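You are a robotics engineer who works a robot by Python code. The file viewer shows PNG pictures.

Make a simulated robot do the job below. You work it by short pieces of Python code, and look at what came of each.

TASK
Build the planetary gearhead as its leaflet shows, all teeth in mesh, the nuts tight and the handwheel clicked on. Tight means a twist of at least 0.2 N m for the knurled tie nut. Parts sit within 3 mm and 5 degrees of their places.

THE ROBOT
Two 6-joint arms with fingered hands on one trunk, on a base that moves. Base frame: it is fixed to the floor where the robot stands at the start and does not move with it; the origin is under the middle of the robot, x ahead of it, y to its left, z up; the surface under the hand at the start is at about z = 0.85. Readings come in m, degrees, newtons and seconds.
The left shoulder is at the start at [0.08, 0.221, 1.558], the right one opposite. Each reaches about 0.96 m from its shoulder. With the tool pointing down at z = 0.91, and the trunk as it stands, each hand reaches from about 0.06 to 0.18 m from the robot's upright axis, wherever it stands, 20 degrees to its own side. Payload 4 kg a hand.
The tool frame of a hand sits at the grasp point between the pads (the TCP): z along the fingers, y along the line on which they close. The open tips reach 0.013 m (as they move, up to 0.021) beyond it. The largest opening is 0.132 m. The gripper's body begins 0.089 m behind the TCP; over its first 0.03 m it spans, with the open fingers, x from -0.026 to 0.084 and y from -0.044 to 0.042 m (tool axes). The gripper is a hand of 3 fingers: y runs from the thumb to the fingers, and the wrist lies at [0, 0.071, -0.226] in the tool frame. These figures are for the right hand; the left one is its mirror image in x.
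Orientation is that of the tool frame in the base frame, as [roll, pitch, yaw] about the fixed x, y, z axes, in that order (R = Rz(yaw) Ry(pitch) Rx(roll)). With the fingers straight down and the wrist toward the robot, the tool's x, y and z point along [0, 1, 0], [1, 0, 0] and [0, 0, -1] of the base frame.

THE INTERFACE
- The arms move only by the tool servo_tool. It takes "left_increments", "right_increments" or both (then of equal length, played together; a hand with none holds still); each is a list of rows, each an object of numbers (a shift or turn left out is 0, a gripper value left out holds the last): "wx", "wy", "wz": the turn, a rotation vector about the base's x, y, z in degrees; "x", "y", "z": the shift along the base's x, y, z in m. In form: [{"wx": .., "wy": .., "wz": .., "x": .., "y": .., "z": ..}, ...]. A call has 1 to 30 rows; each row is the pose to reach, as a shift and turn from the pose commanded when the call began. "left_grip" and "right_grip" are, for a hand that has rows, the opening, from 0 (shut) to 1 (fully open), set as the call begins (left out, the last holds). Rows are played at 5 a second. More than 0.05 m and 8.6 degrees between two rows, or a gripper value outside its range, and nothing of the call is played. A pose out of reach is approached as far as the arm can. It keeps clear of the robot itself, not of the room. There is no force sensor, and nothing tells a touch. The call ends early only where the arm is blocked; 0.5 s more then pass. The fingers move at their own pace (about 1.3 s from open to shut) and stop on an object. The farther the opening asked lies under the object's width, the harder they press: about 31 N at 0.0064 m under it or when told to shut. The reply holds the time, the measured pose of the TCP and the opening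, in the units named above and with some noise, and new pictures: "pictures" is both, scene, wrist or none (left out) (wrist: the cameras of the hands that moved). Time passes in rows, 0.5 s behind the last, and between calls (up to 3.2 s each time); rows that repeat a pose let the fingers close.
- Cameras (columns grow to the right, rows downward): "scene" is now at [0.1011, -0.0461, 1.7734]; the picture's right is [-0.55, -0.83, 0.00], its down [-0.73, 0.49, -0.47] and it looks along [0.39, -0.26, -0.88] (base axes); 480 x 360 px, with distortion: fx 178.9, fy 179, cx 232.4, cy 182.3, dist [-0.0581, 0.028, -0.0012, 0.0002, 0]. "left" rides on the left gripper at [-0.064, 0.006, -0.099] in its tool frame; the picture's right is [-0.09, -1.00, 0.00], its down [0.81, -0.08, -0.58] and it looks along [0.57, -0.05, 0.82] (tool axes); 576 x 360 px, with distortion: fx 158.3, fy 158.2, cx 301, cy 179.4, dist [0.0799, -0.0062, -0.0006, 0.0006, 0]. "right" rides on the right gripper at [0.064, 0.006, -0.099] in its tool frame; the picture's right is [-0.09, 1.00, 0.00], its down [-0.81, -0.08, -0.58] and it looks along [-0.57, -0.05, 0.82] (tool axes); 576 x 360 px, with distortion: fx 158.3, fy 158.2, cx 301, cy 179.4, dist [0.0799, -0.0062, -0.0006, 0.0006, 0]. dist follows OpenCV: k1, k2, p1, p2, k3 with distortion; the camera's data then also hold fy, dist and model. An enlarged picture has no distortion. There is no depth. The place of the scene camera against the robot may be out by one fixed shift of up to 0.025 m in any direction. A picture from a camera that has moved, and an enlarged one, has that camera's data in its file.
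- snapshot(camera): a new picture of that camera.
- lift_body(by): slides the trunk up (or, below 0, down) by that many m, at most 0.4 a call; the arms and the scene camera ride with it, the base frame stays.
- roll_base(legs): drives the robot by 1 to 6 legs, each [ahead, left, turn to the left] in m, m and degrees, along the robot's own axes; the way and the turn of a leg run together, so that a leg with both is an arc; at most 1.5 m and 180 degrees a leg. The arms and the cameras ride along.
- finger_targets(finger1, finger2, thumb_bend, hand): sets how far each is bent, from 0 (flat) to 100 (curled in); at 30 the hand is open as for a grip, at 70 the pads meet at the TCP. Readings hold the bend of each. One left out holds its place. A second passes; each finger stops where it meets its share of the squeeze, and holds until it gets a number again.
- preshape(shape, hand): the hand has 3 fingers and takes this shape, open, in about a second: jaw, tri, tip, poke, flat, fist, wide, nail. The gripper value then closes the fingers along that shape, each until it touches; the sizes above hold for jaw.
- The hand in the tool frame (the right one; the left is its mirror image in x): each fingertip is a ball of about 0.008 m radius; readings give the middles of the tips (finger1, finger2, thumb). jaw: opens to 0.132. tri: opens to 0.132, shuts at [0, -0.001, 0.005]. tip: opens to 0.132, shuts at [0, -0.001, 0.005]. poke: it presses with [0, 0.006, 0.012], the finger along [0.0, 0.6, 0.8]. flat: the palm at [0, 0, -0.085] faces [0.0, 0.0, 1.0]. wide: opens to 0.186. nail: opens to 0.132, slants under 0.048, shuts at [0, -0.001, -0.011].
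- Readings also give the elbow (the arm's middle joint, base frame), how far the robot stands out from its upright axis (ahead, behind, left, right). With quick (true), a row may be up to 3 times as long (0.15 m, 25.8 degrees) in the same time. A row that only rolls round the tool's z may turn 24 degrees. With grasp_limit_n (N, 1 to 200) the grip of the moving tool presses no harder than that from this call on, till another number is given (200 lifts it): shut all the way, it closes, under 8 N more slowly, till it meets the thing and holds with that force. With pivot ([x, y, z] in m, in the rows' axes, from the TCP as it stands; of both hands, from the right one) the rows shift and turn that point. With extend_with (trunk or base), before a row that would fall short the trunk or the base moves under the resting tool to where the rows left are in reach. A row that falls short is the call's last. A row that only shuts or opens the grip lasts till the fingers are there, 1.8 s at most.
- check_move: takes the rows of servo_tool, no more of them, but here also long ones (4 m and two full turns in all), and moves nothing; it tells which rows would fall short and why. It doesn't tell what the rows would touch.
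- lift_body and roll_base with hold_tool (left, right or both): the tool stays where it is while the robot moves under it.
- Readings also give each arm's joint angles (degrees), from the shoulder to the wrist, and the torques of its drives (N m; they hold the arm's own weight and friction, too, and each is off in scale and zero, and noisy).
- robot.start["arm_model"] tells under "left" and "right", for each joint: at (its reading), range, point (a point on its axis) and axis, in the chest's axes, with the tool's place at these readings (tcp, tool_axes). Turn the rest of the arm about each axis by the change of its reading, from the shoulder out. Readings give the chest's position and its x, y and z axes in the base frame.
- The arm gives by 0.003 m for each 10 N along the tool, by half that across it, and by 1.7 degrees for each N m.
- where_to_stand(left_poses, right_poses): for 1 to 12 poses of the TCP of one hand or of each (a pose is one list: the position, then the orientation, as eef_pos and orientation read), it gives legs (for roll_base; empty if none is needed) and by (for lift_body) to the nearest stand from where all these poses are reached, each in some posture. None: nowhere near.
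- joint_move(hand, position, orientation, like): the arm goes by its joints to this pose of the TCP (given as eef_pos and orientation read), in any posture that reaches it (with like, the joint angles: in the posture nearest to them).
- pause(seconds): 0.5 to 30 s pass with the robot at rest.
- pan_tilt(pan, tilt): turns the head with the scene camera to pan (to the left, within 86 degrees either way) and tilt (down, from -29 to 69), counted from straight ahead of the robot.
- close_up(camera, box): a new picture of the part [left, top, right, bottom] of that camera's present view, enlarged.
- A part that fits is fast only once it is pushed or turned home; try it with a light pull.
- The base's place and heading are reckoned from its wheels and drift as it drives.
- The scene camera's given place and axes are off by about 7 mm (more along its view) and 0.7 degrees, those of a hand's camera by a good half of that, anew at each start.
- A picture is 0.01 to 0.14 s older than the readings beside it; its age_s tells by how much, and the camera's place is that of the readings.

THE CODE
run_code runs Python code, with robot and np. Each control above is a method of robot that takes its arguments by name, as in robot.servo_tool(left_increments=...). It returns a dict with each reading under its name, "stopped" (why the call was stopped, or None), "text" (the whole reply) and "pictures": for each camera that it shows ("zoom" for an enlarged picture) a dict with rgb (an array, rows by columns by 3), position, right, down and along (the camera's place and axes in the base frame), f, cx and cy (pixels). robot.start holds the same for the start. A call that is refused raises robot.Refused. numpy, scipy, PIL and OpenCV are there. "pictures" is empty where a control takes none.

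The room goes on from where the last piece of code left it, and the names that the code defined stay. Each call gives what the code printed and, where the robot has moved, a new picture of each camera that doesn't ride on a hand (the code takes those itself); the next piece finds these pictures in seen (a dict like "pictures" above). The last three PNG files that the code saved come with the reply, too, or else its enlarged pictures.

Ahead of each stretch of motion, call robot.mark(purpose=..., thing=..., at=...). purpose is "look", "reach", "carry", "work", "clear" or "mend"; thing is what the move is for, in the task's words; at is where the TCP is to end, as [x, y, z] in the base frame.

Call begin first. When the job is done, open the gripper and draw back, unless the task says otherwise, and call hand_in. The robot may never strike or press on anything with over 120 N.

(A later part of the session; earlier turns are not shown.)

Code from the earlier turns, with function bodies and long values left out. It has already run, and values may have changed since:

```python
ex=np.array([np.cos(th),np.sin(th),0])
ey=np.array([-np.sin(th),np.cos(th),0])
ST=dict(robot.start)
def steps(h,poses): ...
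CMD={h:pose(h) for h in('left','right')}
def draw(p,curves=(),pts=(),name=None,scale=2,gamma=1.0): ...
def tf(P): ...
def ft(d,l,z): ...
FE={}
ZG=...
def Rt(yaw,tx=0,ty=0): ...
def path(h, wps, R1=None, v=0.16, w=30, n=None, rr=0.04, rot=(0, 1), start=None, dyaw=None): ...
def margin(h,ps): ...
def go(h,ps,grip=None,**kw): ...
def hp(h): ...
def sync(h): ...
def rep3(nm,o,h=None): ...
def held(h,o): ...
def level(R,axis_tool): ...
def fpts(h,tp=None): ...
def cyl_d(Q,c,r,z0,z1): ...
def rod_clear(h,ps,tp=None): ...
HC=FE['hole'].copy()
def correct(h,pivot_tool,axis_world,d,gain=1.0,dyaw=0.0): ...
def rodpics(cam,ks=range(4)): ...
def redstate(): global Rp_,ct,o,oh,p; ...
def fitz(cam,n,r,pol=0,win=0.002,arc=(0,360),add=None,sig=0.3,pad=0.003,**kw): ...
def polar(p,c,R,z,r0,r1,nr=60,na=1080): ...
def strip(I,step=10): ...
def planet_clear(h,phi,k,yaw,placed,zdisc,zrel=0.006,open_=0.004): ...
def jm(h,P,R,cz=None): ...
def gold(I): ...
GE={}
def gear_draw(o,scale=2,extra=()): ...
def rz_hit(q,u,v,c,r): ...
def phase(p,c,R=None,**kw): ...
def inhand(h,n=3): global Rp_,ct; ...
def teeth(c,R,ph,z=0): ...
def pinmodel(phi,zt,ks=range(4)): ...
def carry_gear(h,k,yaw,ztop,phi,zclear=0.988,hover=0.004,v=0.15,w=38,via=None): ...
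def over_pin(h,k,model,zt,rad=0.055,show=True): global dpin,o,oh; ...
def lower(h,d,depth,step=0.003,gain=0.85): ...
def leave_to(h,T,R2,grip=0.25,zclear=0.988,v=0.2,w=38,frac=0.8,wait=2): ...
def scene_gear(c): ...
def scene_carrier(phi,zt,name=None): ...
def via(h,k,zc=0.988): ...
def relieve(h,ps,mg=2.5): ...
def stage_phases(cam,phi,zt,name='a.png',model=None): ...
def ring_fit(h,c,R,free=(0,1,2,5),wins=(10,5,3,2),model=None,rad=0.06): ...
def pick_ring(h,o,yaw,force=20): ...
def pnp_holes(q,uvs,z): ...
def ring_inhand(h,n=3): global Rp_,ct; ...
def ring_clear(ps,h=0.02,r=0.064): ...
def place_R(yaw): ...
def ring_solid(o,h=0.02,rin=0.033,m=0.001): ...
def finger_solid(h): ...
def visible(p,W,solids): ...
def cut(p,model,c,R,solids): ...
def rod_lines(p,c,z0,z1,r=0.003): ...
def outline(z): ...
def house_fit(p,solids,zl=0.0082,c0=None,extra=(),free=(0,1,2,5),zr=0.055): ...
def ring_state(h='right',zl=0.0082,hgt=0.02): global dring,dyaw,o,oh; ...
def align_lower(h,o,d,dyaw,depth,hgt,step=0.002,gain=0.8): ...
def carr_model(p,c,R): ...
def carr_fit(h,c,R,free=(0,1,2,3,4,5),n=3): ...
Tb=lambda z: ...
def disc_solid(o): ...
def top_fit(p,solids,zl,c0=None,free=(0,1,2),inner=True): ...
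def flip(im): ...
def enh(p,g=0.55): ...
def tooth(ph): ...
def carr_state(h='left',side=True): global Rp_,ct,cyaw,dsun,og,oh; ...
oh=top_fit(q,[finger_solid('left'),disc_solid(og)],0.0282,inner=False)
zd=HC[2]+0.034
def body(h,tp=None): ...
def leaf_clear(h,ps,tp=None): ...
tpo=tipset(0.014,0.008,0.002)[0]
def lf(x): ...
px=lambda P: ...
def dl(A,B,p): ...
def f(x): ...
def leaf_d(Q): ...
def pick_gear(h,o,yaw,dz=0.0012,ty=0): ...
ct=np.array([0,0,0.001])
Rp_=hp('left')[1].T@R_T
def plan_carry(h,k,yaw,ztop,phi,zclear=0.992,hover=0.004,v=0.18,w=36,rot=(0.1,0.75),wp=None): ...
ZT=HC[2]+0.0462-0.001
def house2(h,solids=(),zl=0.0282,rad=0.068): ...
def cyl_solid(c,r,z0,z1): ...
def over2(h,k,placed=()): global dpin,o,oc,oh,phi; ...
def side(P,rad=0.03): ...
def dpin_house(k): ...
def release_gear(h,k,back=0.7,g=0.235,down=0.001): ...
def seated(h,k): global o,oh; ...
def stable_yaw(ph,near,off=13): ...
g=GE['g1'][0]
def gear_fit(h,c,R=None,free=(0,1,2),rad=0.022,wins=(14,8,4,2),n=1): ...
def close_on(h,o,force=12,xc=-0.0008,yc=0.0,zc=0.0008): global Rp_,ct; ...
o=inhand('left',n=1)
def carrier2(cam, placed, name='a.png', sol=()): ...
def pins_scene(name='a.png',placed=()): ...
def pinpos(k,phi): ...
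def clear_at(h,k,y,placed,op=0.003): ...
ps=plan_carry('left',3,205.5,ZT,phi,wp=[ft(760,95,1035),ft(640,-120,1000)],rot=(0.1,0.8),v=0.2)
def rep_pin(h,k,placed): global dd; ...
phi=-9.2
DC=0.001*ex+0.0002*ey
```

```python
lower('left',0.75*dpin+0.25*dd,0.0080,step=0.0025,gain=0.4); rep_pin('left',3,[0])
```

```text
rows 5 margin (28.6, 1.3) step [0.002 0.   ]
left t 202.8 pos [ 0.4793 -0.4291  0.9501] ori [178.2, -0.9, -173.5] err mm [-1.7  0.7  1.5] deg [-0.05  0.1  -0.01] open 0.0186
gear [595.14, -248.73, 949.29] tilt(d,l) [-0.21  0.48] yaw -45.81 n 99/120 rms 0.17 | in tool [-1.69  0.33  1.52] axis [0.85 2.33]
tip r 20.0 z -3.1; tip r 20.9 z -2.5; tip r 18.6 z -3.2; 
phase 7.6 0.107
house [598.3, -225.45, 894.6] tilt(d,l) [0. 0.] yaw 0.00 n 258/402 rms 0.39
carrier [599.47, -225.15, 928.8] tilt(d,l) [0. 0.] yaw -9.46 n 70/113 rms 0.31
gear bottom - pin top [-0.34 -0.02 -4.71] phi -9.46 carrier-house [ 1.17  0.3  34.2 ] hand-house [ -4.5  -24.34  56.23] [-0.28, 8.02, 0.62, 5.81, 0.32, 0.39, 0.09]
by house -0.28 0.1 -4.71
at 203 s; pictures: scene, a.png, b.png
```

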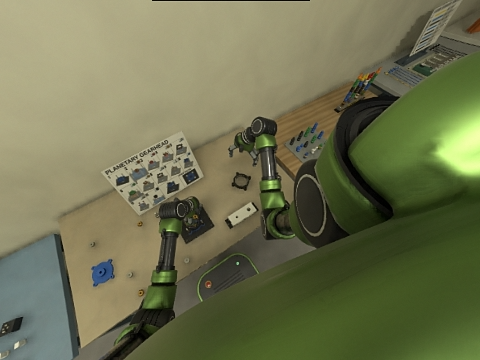

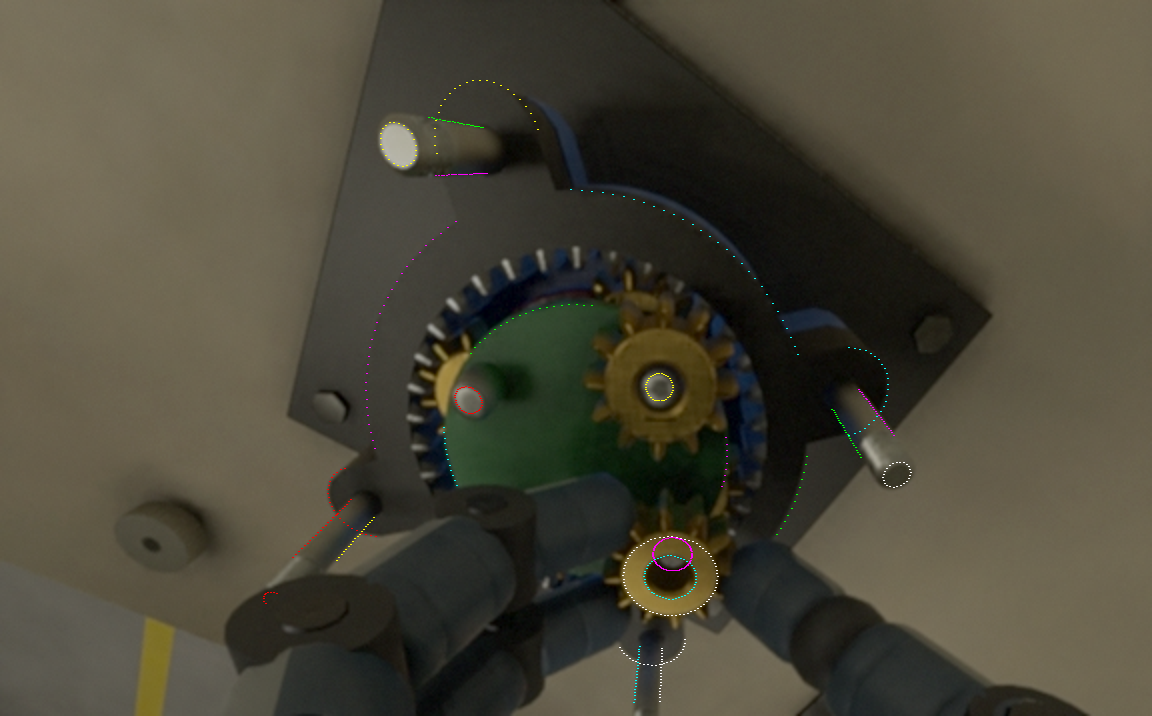

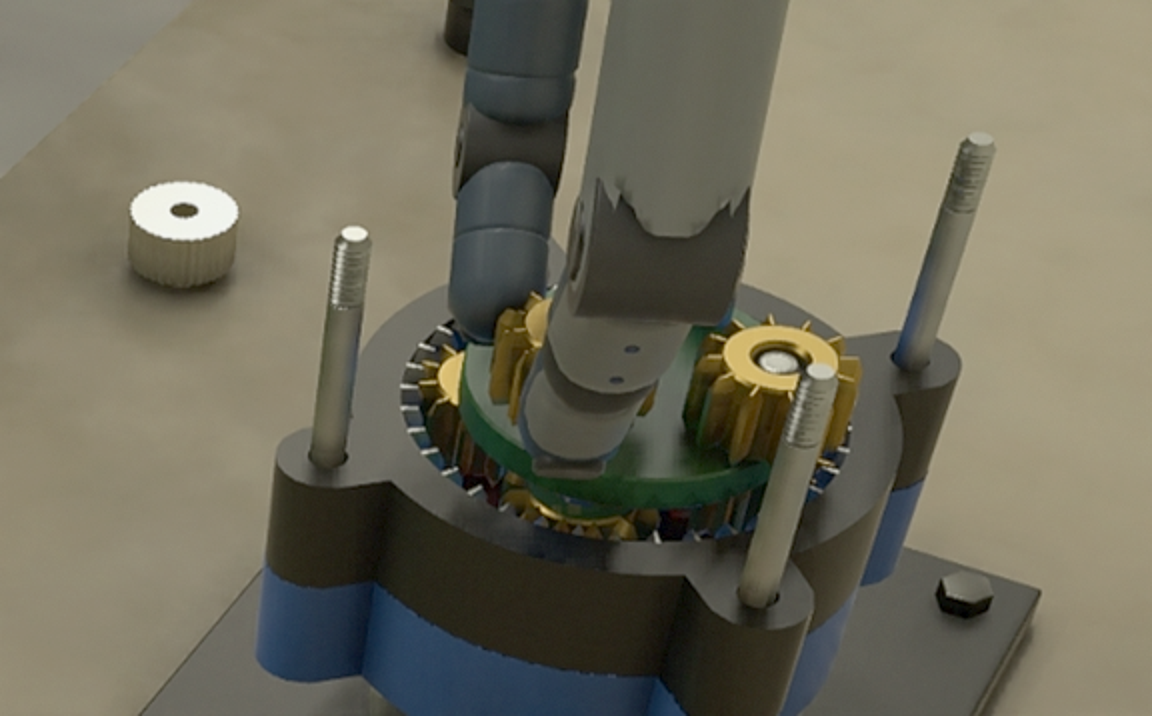

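```python
release_gear('left',3,back=0.0,down=0.0005); seated('left',3)
v=tf(o['c'])-tf(oh['c']); assert abs(v[2]-47)<1.3 and o['n']>80
def to_gear(n,near,wp=(),ty=1.5):
    global g,o
    g,ph=scene_gear(GE[n][0]); assert np.linalg.norm(g-GE[n][0])<0.004
    y=stable_yaw(ph,near); R2=Rt(y,-1.5,ty); T=g+[0,0,0.032]; sync('left'); P,R=CMD['left']
    ps=path('left',[np.r_[P[:2],0.992]]+(list(wp) or [np.r_[P[:2]*0.3+0.7*T[:2],0.975]])+[T],R2,v=0.2,w=36,rot=(0.25,0.9),rr=0.025); ps=relieve('left',ps+[ps[-1]])
    rc=rod_clear('left',[(p+HC-oh['c'],R_) for p,R_ in ps]); lc=leaf_clear('left',ps,tpo); print(y,len(ps),'rod',rc,'leaf',lc,margin('left',ps),steps('left',ps)); assert rc>1.5 and lc>8
    robot.mark(purpose='reach',thing='planet gear',at=[float(x) for x in g]); go('left',ps)
    o=gear_fit('left',g); rep3('gear',o,'left'); print(o['ph'],o['amp']); draw(o['p'],o['curves'],name='b.png',gamma=0.8)
to_gear('g4',180)
```

```text
rod clearance open 20.1
rows 3 margin (29.1, 1.4) step [0. 0.]
left t 204.2 pos [ 0.4791 -0.4308  0.9498] ori [178.2, -0.9, -173.5] err mm [-1.9 -1.   1.7] deg [-0.05  0.1  -0.01] open 0.0308
house [598.91, -226.21, 894.6] tilt(d,l) [0. 0.] yaw 0.00 n 249/378 rms 0.39
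gear top - floor [ -3.06 -23.73  47.12] n 99 phase 8.3 az -97.3
gear ([447.42, 130.34, 864.5], 'r 9.20', 120, 'rms 0.120')
phase [7.17 0.09]
174.16768883437703 17 rod 16.3 leaf 200.3 (3.4, 11.1) (np.float64(0.03857587342130895), np.float64(4.019178567064489))
rows 17 margin (3.4, 11.1) step [0.039 4.019]
left t 207.9 pos [ 0.4643 -0.0216  0.8986] ori [178.7, -1.4, 155.4] err mm [-1.2  0.8  2.1] deg [-0.22 -0.01  0.24] open 0.0309
gear [446.45, 128.91, 862.9] tilt(d,l) [0. 0.] yaw 0.00 n 103/120 rms 0.27 | in tool [-0.71 -2.96 36.5 ] axis [1.38 1.29]
7.018678706404918 0.10691494479371838
at 208 s; pictures: scene, a.png, b.png
```

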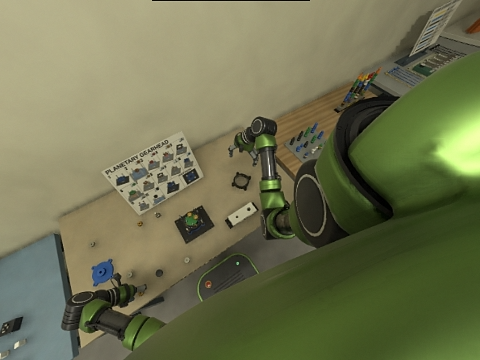

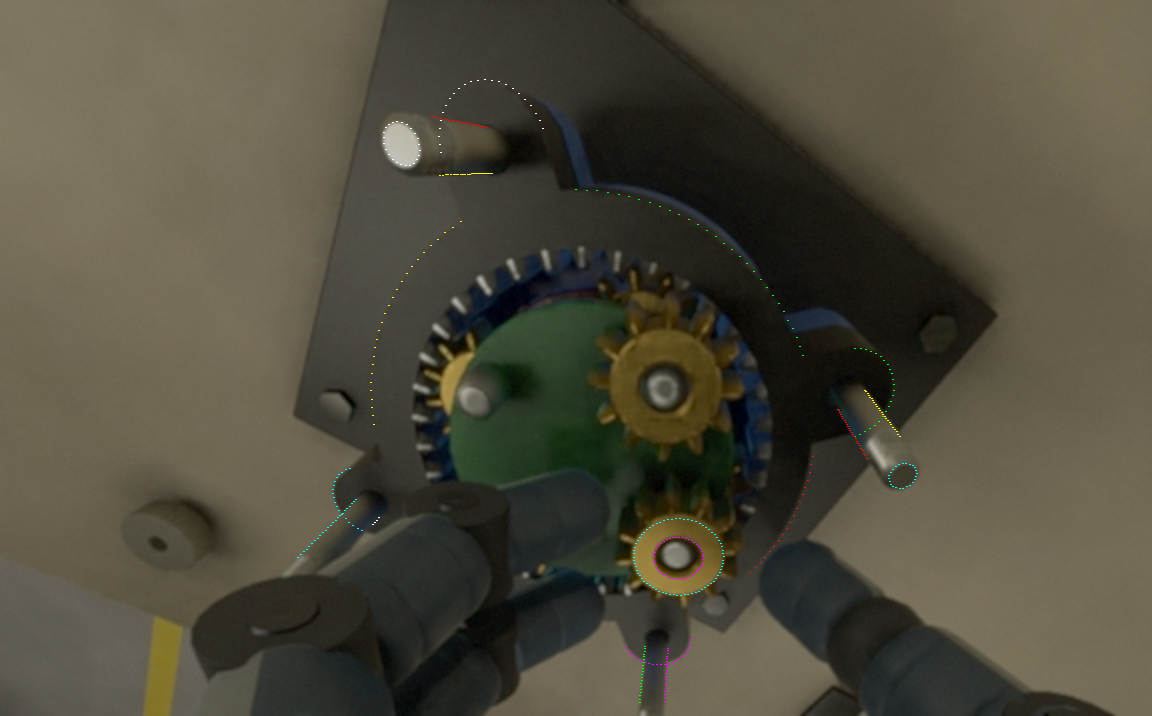

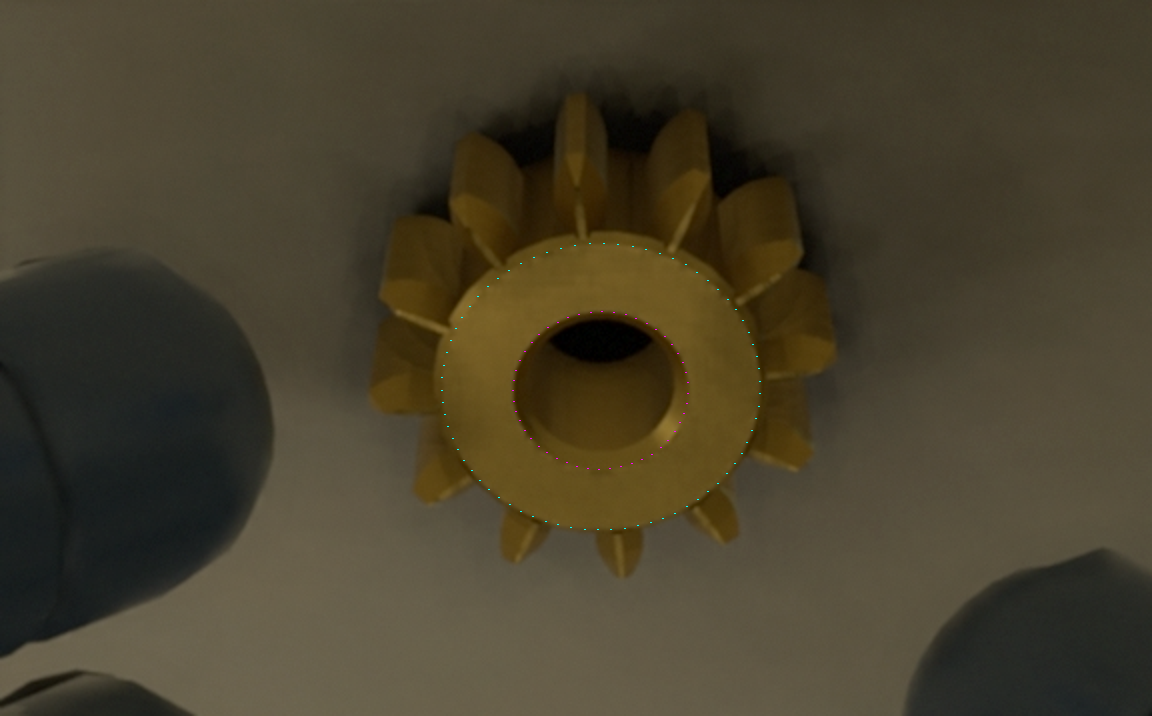

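```python
o=pick_gear('left',o,stable_yaw(o['ph'],174),dz=0.0015,ty=1.5)
c_,_=held('left',o); assert np.abs(c_[:2]).max()<0.004 and abs(c_[2]-0.001)<0.003
o=close_on('left',o)
PINS,az=pins_scene('b.png',placed=[0,3])
for y in list(range(112,120,2))+list(range(130,142,2)): print(y,clear_at('left',2,y,[0,3]),jm('left',np.r_[pinpos(2,phi)[:2],0.95],level(Rt(y),Rp_[:,2])),'phase',(y+12.3)%30)
```

```text
tip bottoms over table [np.float64(2.0), np.float64(2.1), np.float64(2.0)]
rows 6 margin (3.3, 1.6) step [0.008 0.156]
left t 209.3 pos [ 0.463  -0.0238  0.8655] ori [178.4, -1.7, 154.9] err mm [-0.9  0.3  1.1] deg [ 0.18  0.14 -0.12] open 0.0398
gear [446.54, 129.12, 863.8] tilt(d,l) [0. 0.] yaw 0.00 n 103/120 rms 0.30 | in tool [-0.12  0.26  2.18] axis [1.72 1.54]
tip r 29.9 z -2.0; tip r 30.2 z -2.4; tip r 29.1 z -2.7; 
rows 4 margin (8.4, 0.6) step [0.001 0.   ]
left t 210.8 pos [ 0.4624 -0.0252  0.8638] ori [178.7, -1.6, 154.9] err mm [-1.1 -1.6  0.5] deg [-0.14  0.18 -0.11] open 0.0198
gear [446.57, 123.99, 863.05] tilt(d,l) [-0.19  0.38] yaw -0.00 n 100/120 rms 0.26 | in tool [-1.35 -2.94  1.55] axis [1.84 1.63]
tip r 19.9 z -3.3; tip r 20.6 z -2.0; tip r 17.6 z -2.2; 
phase 9.482227528794786 yaw 173.86867450817124
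0 24.1 -3.9 77 100
1 3.84 23.1 19 36
2 -23.83 5.0 17 36
3 -3.53 -23.57 76 100
centre 0.14 0.16 phi -9.75
112 [18.7  2.4  2.8] (1, 59) phase 4.299999999999997
114 [18.   3.   3.1] (2, 61) phase 6.299999999999997
116 [17.3  3.6  3.4] (3, 62) phase 8.300000000000011
118 [16.6  4.3  3.7] (3, 64) phase 10.300000000000011
130 [10.6  2.3  6.6] (9, 74) phase 22.30000000000001
132 [9.3 1.7 7.2] (10, 75) phase 24.30000000000001
134 [8.1 1.1 7.8] (11, 77) phase 26.30000000000001
136 [6.8 0.6 8.5] (12, 78) phase 28.30000000000001
138 [5.6 0.2 9.2] (14, 80) phase 0.30000000000001137
140 [ 4.3 -0.2  9.9] (15, 82) phase 2.3000000000000114
at 211 s; pictures: scene, a.png, b.png
```

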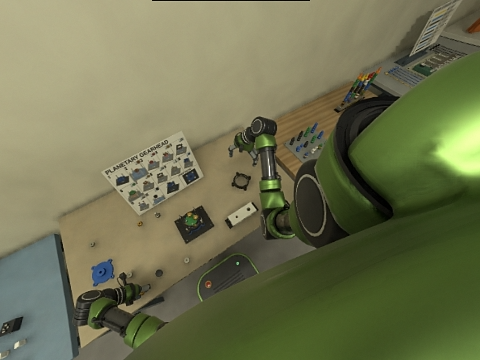

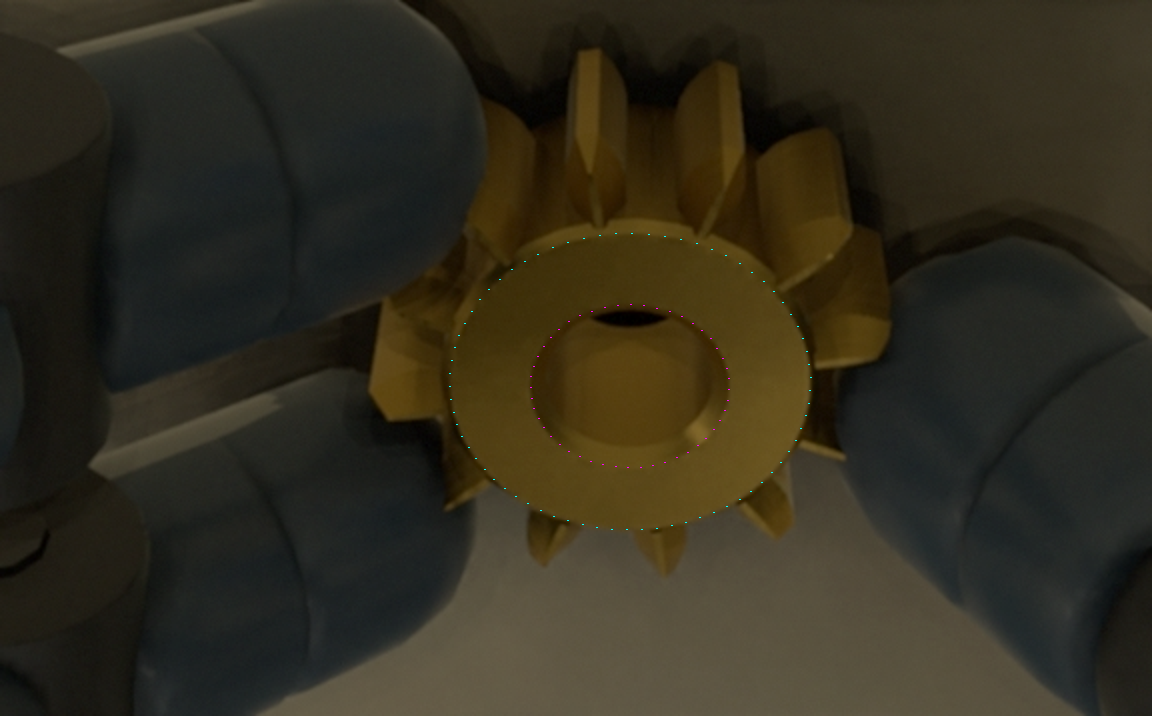

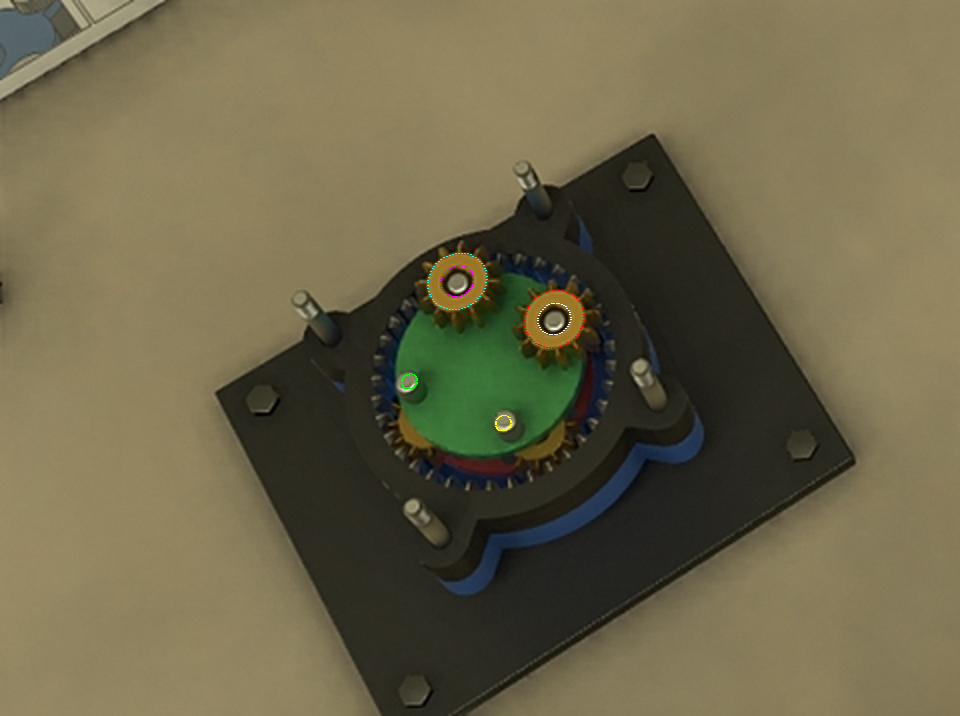

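```python
phi=-9.4; DC=0.0008*ex+0.0002*ey
P=hp('left')[0]
ps=plan_carry('left',2,132,ZT,phi,wp=[P+[0,0,0.03],ft(500,-10,975),ft(555,-150,990)],rot=(0.35,0.9),v=0.2,zclear=0.99); ps=relieve('left',ps); print(margin('left',ps),rod_clear('left',ps))
robot.mark(purpose='carry',thing='planet gear',at=[float(x) for x in ps[-1][0]-[0,0,0.01]])
go('left',ps); rep_pin('left',2,[0,3])
```

```text
rod clearance 11.9 end 11.9 leaf 228.2 (3.0, 8.5) (np.float64(0.03901283913528903), np.float64(6.764489334746949)) 16
(3.0, 8.5) 11.9
rows 16 margin (3.0, 8.5) step [0.039 6.764]
left t 214.3 pos [ 0.4767 -0.3941  0.9568] ori [177.9, -2.1, 113.3] err mm [ 2.5 -0.5 -4.1] deg [ 0.42 -0.33  0.26] open 0.0203
gear [578.58, -220.27, 957.32] tilt(d,l) [0.22 0.26] yaw -41.69 n 112/120 rms 0.21 | in tool [-1.85 -2.37  1.12] axis [2.1  2.45]
tip r 19.2 z -3.5; tip r 20.6 z -2.1; tip r 18.2 z -2.9; 
phase 24.2 0.107
house [598.06, -226.09, 895.04] tilt(d,l) [0. 0.] yaw 0.00 n 254/398 rms 0.41
carrier [599.48, -226.15, 929.24] tilt(d,l) [0. 0.] yaw -10.83 n 65/105 rms 0.27
gear bottom - pin top [2.62 1.31 2.88] phi -10.83 carrier-house [ 1.42 -0.06 34.2 ] hand-house [-18.97   8.72  63.55] [-0.29, 10.82, 0.64, 5.45, 0.4, -0.06, 0.09]
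by house 3.35 1.65 2.87
at 214 s; pictures: scene, a.png, b.png
```

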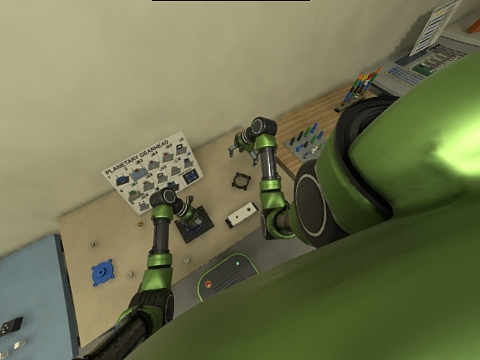

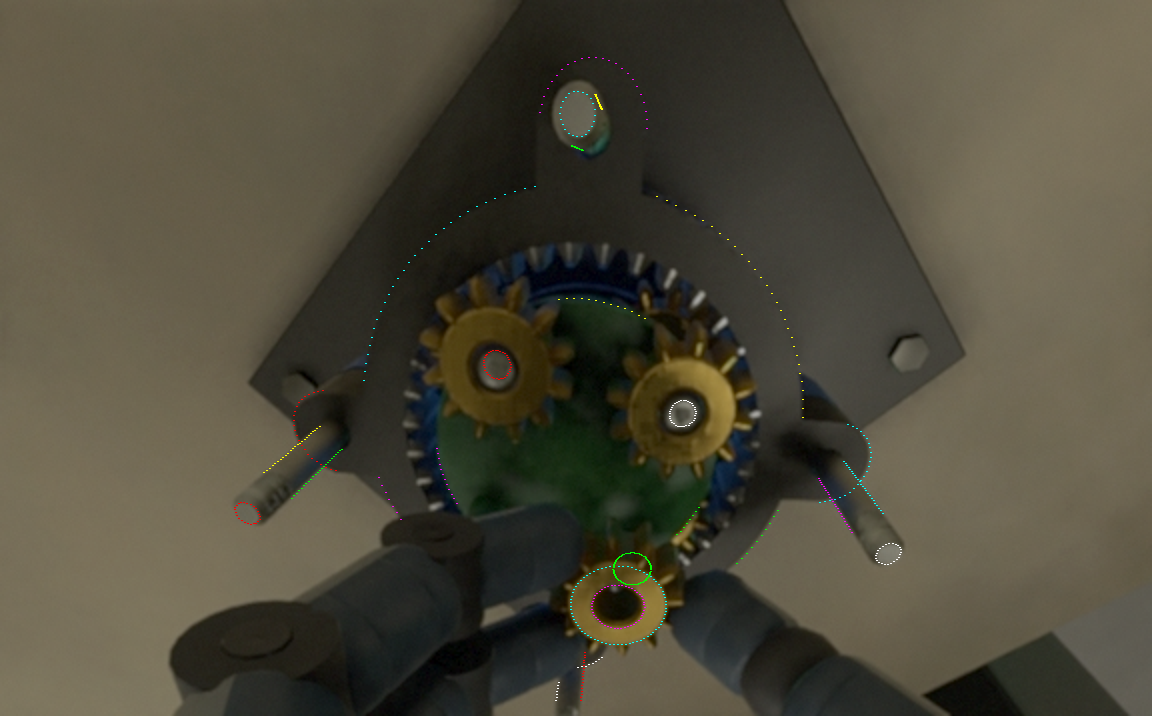

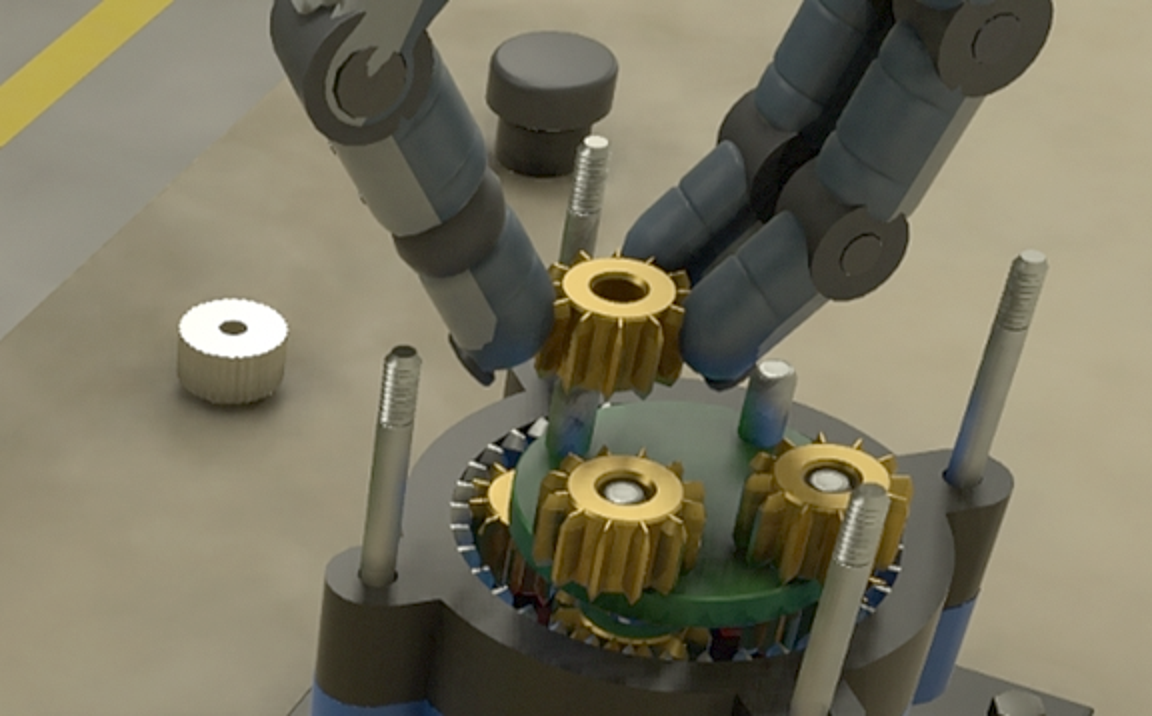

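```python
d=0.55*dpin+0.45*dd; d[2]=0
P2,R2=correct('left',ct,o['R'][:,2],d*0.8,gain=0,dyaw=4)
go('left',path('left',[P2],R2,n=2)+[(P2,R2)]); rep_pin('left',2,[0,3])
```

```text
rows 3 margin (9.8, 1.7) step [1.e-03 2.e+00]
left t 215.2 pos [ 0.4731 -0.3945  0.9568] ori [177.9, -1.8, 117.1] err mm [ 1.7 -0.7 -4.1] deg [ 0.18 -0.44  0.06] open 0.0203
gear [575.09, -221.33, 956.55] tilt(d,l) [0.01 0.64] yaw -37.86 n 111/120 rms 0.21 | in tool [-1.87 -2.36  1.11] axis [2.23 2.58]
tip r 19.1 z -3.5; tip r 20.6 z -2.1; tip r 18.2 z -3.0; 
phase 27.8 0.092
house [597.37, -226.25, 895.08] tilt(d,l) [0. 0.] yaw 0.00 n 245/377 rms 0.35
carrier [598.72, -226.42, 929.28] tilt(d,l) [0. 0.] yaw -10.69 n 59/101 rms 0.32
gear bottom - pin top [-0.04  0.49  2.07] phi -10.69 carrier-house [ 1.35 -0.17 34.2 ] hand-house [-21.99   7.86  62.72] [-0.25, 9.98, 0.54, 5.89, 0.55, -0.05, 0.16]
by house 0.59 0.66 2.07
at 215 s; pictures: scene, a.png, b.png
```

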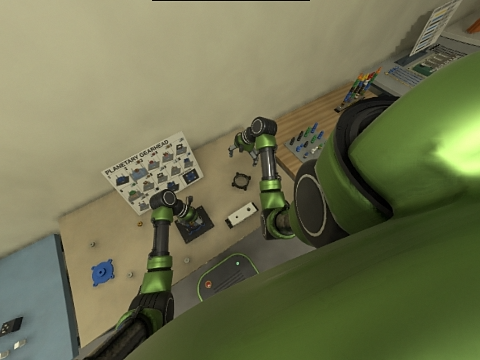

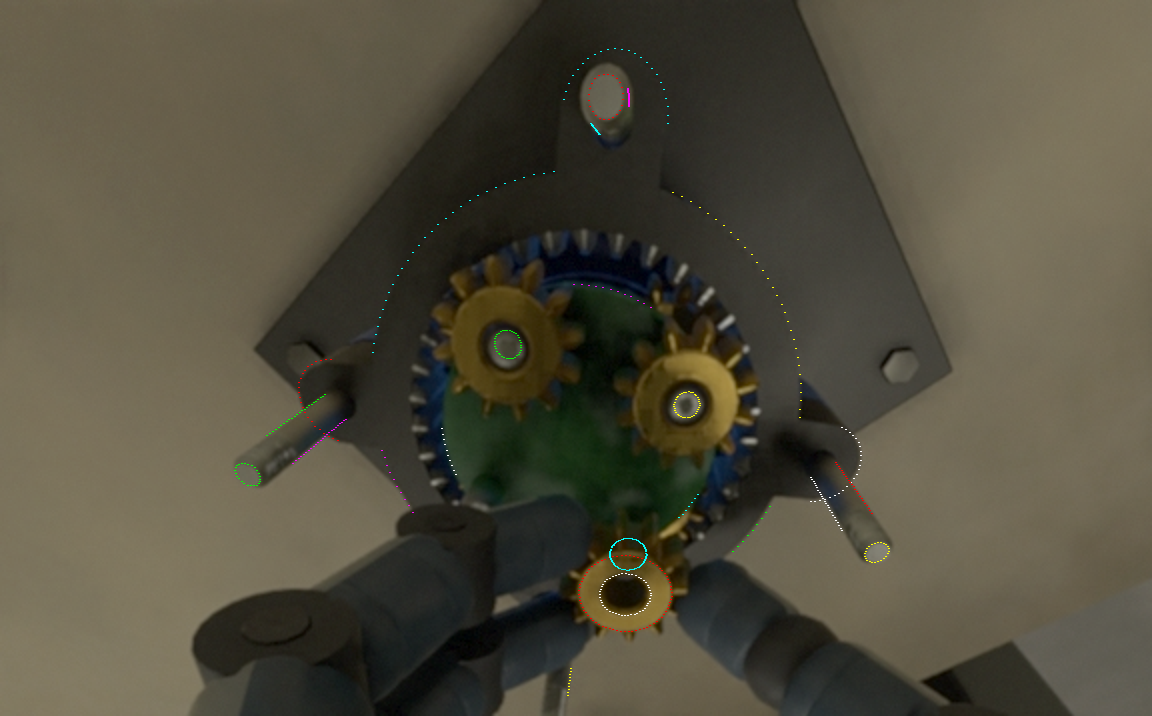

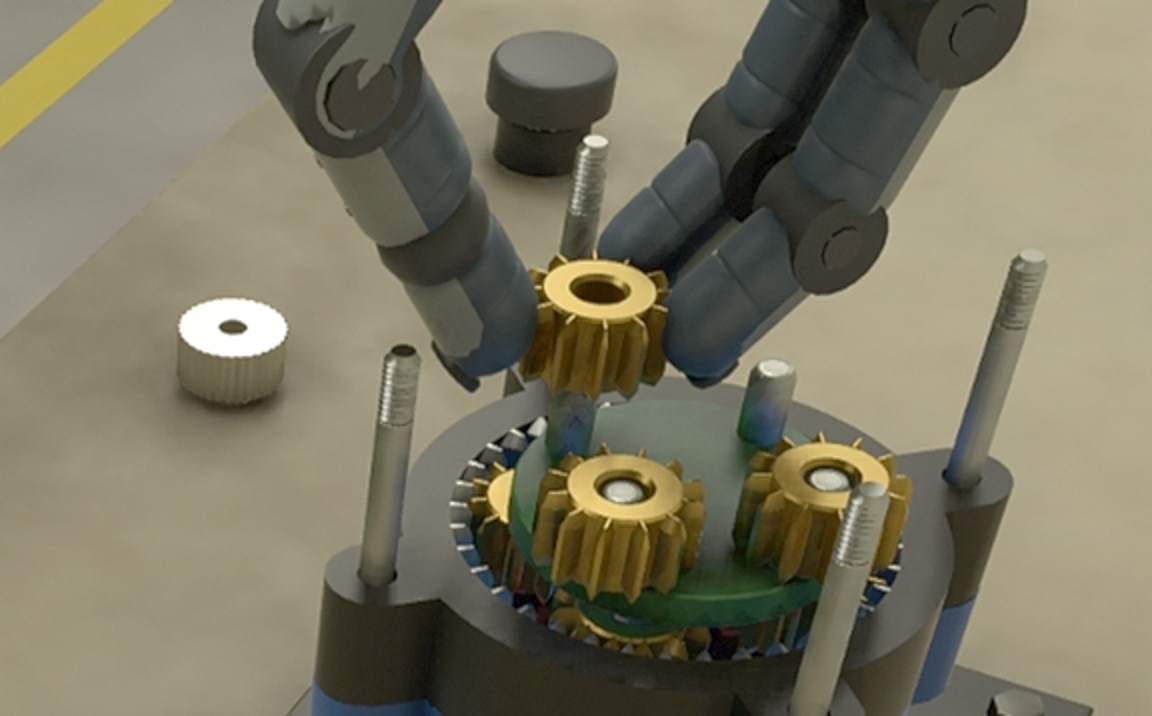

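```python
lower('left',0.5*dpin+0.5*dd,0.0072,step=0.0025,gain=0.6); rep_pin('left',2,[0,3])
```

```text
rows 4 margin (11.1, 0.7) step [0.002 0.   ]
left t 216.4 pos [ 0.4714 -0.3939  0.9498] ori [177.9, -1.8, 117.1] err mm [ 0.3  0.2 -3.9] deg [ 0.18 -0.44  0.06] open 0.0203
gear [574.83, -221.54, 949.73] tilt(d,l) [-0.1   0.84] yaw -37.89 n 106/120 rms 0.19 | in tool [-1.87 -2.35  1.1 ] axis [2.47 2.64]
tip r 19.1 z -3.5; tip r 20.6 z -2.0; tip r 17.6 z -3.3; 
phase 27.6 0.093
house [597.62, -226.28, 894.97] tilt(d,l) [0. 0.] yaw 0.00 n 255/395 rms 0.38
carrier [599.02, -226.31, 929.17] tilt(d,l) [0. 0.] yaw -10.83 n 57/101 rms 0.38
gear bottom - pin top [-0.59  0.07 -4.64] phi -10.83 carrier-house [ 1.40e+00 -3.00e-02  3.42e+01] hand-house [-22.51   7.67  56.01] [0.28, 10.78, 0.68, 5.23, 0.41, -0.07, 0.11]
by house 0.12 0.43 -4.64
at 216 s; pictures: scene, a.png, b.png
```

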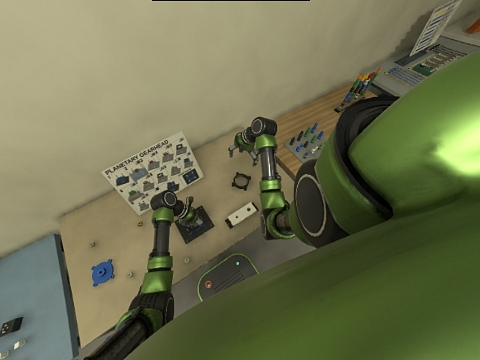

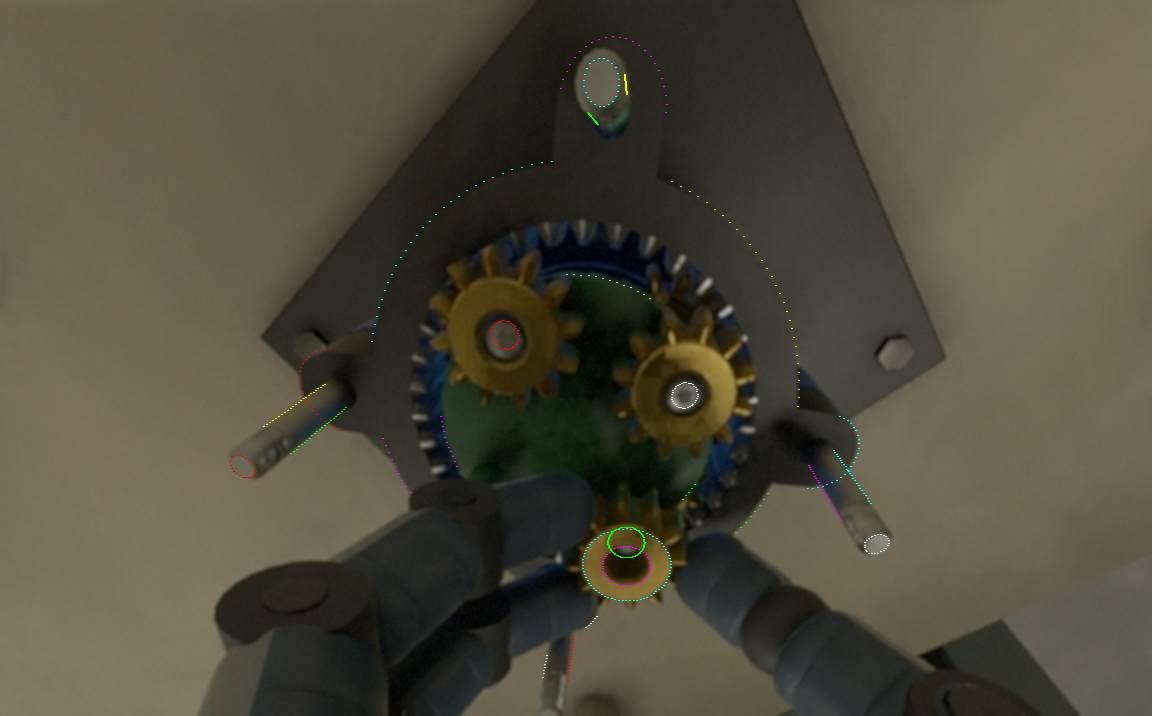

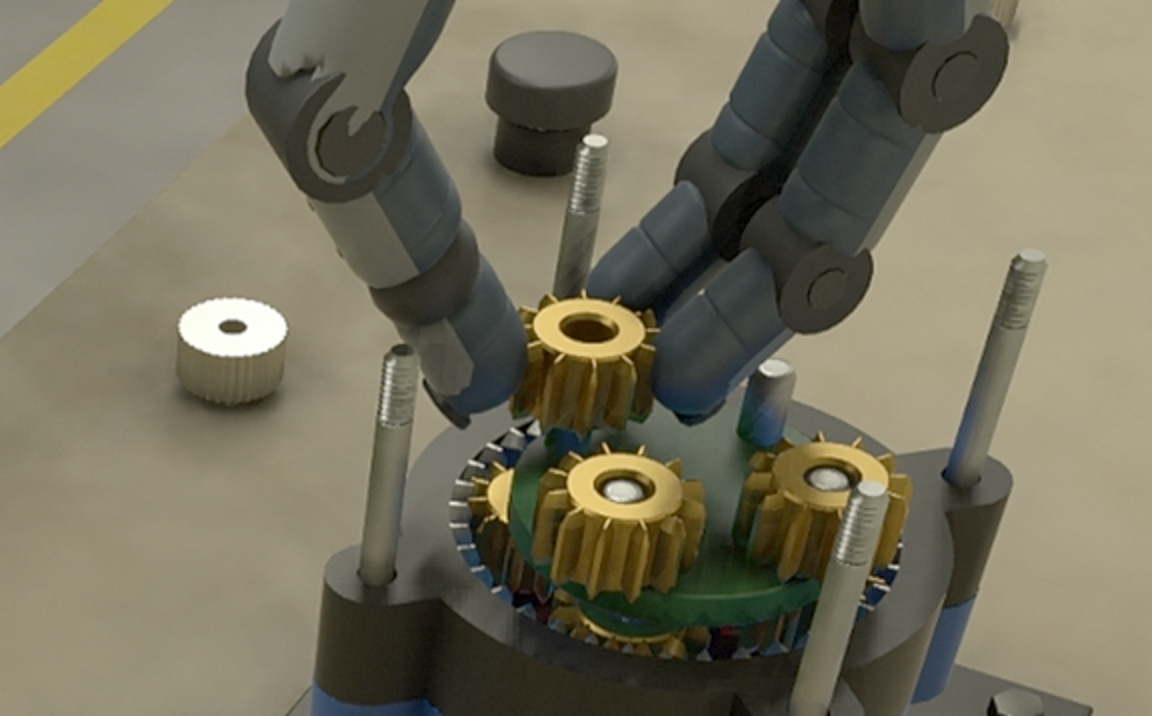

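```python
release_gear('left',2,back=0.0,down=0.0,g=0.23); seated('left',2); side(HC+[0,0,0.05])
g=GE['g3'][0]
for y in (166,196,226):
    for ty in (0,-3): print(y,ty,leaf_clear('left',[(g+[0,0,z],Rt(y,-1.5,ty)) for z in (0,0.03)],tpo),jm('left',g,Rt(y,-1.5,ty)))
```

```text
rod clearance open 9.7
rows 3 margin (11.9, 0.7) step [0. 0.]
left t 217.8 pos [ 0.4715 -0.3937  0.9498] ori [177.9, -1.8, 117.1] err mm [ 0.4  0.4 -3.9] deg [ 0.18 -0.44  0.06] open 0.0311
house [597.59, -226.26, 895.02] tilt(d,l) [0. 0.] yaw 0.00 n 273/420 rms 0.39
gear top - floor [-22.82   4.26  47.34] n 113 phase 28.8 az 169.4
166 0 21.2 (17, 57)
166 -3 27.3 (23, 56)
196 0 9.5 (33, 83)
196 -3 15.6 (37, 82)
226 0 23.1 (42, 111)
226 -3 23.6 (45, 112)
at 218 s; pictures: scene, a.png, b.png
```

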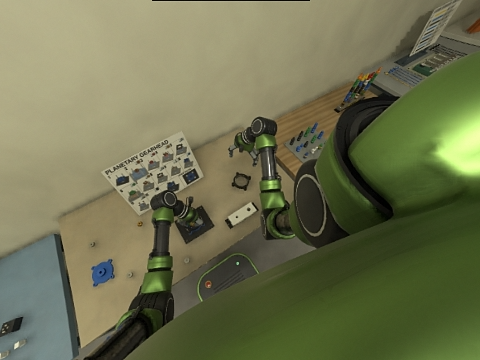

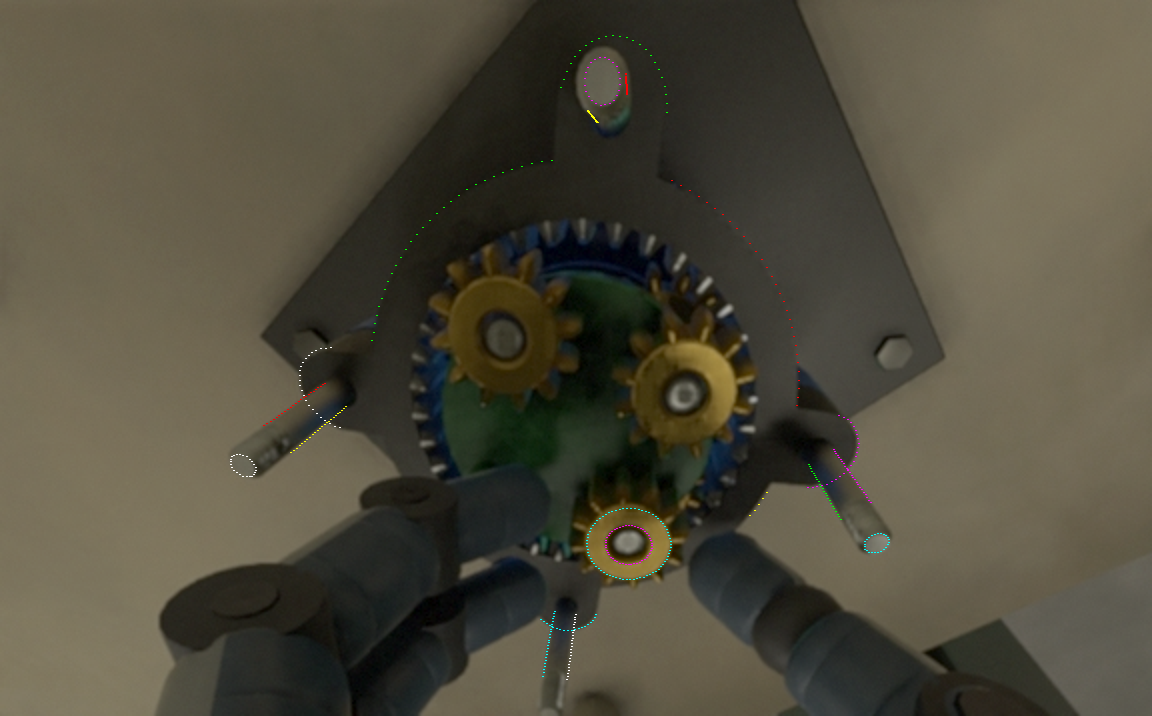

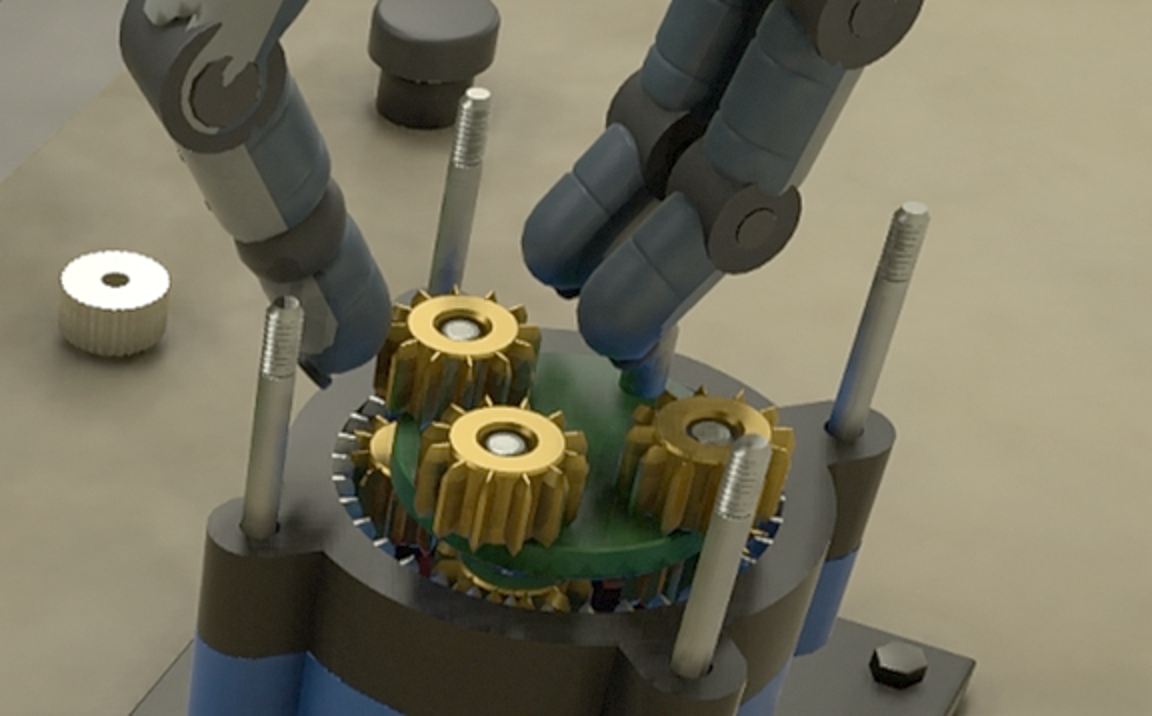

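```python
to_gear('g3',166,wp=[ft(710,0,975)],ty=0.5)
assert o['n']>95
o=pick_gear('left',o,stable_yaw(o['ph'],166),dz=0.0015,ty=0.5); draw(o['p'],o['curves'],name='a.png',gamma=0.8)
```

```text
gear ([756.1, 19.79, 864.5], 'r 9.20', 110, 'rms 0.209')
phase [28.86  0.08]
165.86215479984224 14 rod 10.2 leaf 35.1 (2.7, 10.1) (np.float64(0.03864845222452175), np.float64(4.716063364583352))
rows 14 margin (2.7, 10.1) step [0.039 4.716]
left t 221.0 pos [ 0.7208 -0.2276  0.8955] ori [178.6, -0.6, 147.0] err mm [-0.6 -0.1 -1. ] deg [-0.03  0.14  0.14] open 0.0311
gear [755.87, 19.29, 863.98] tilt(d,l) [0. 0.] yaw 0.00 n 120/120 rms 0.17 | in tool [-0.5  -1.36 31.79] axis [0.63 1.36]
29.215668796198756 0.10474150796350987
tip bottoms over table [np.float64(1.4), np.float64(1.2), np.float64(1.2)]
rows 5 margin (17.6, 4.0) step [0.008 0.154]
left t 222.4 pos [ 0.7205 -0.2273  0.866 ] ori [178.6, -0.5, 147.0] err mm [-0.1  1.1  0.5] deg [-0.08  0.05 -0.21] open 0.038
gear [756.18, 19.22, 863.76] tilt(d,l) [0. 0.] yaw 0.00 n 120/120 rms 0.20 | in tool [-0.81 -0.39  2.78] axis [0.51 1.3 ]
tip r 30.2 z -1.5; tip r 31.2 z -2.5; tip r 27.6 z -1.3;
at 222 s; pictures: scene, b.png, a.png
```

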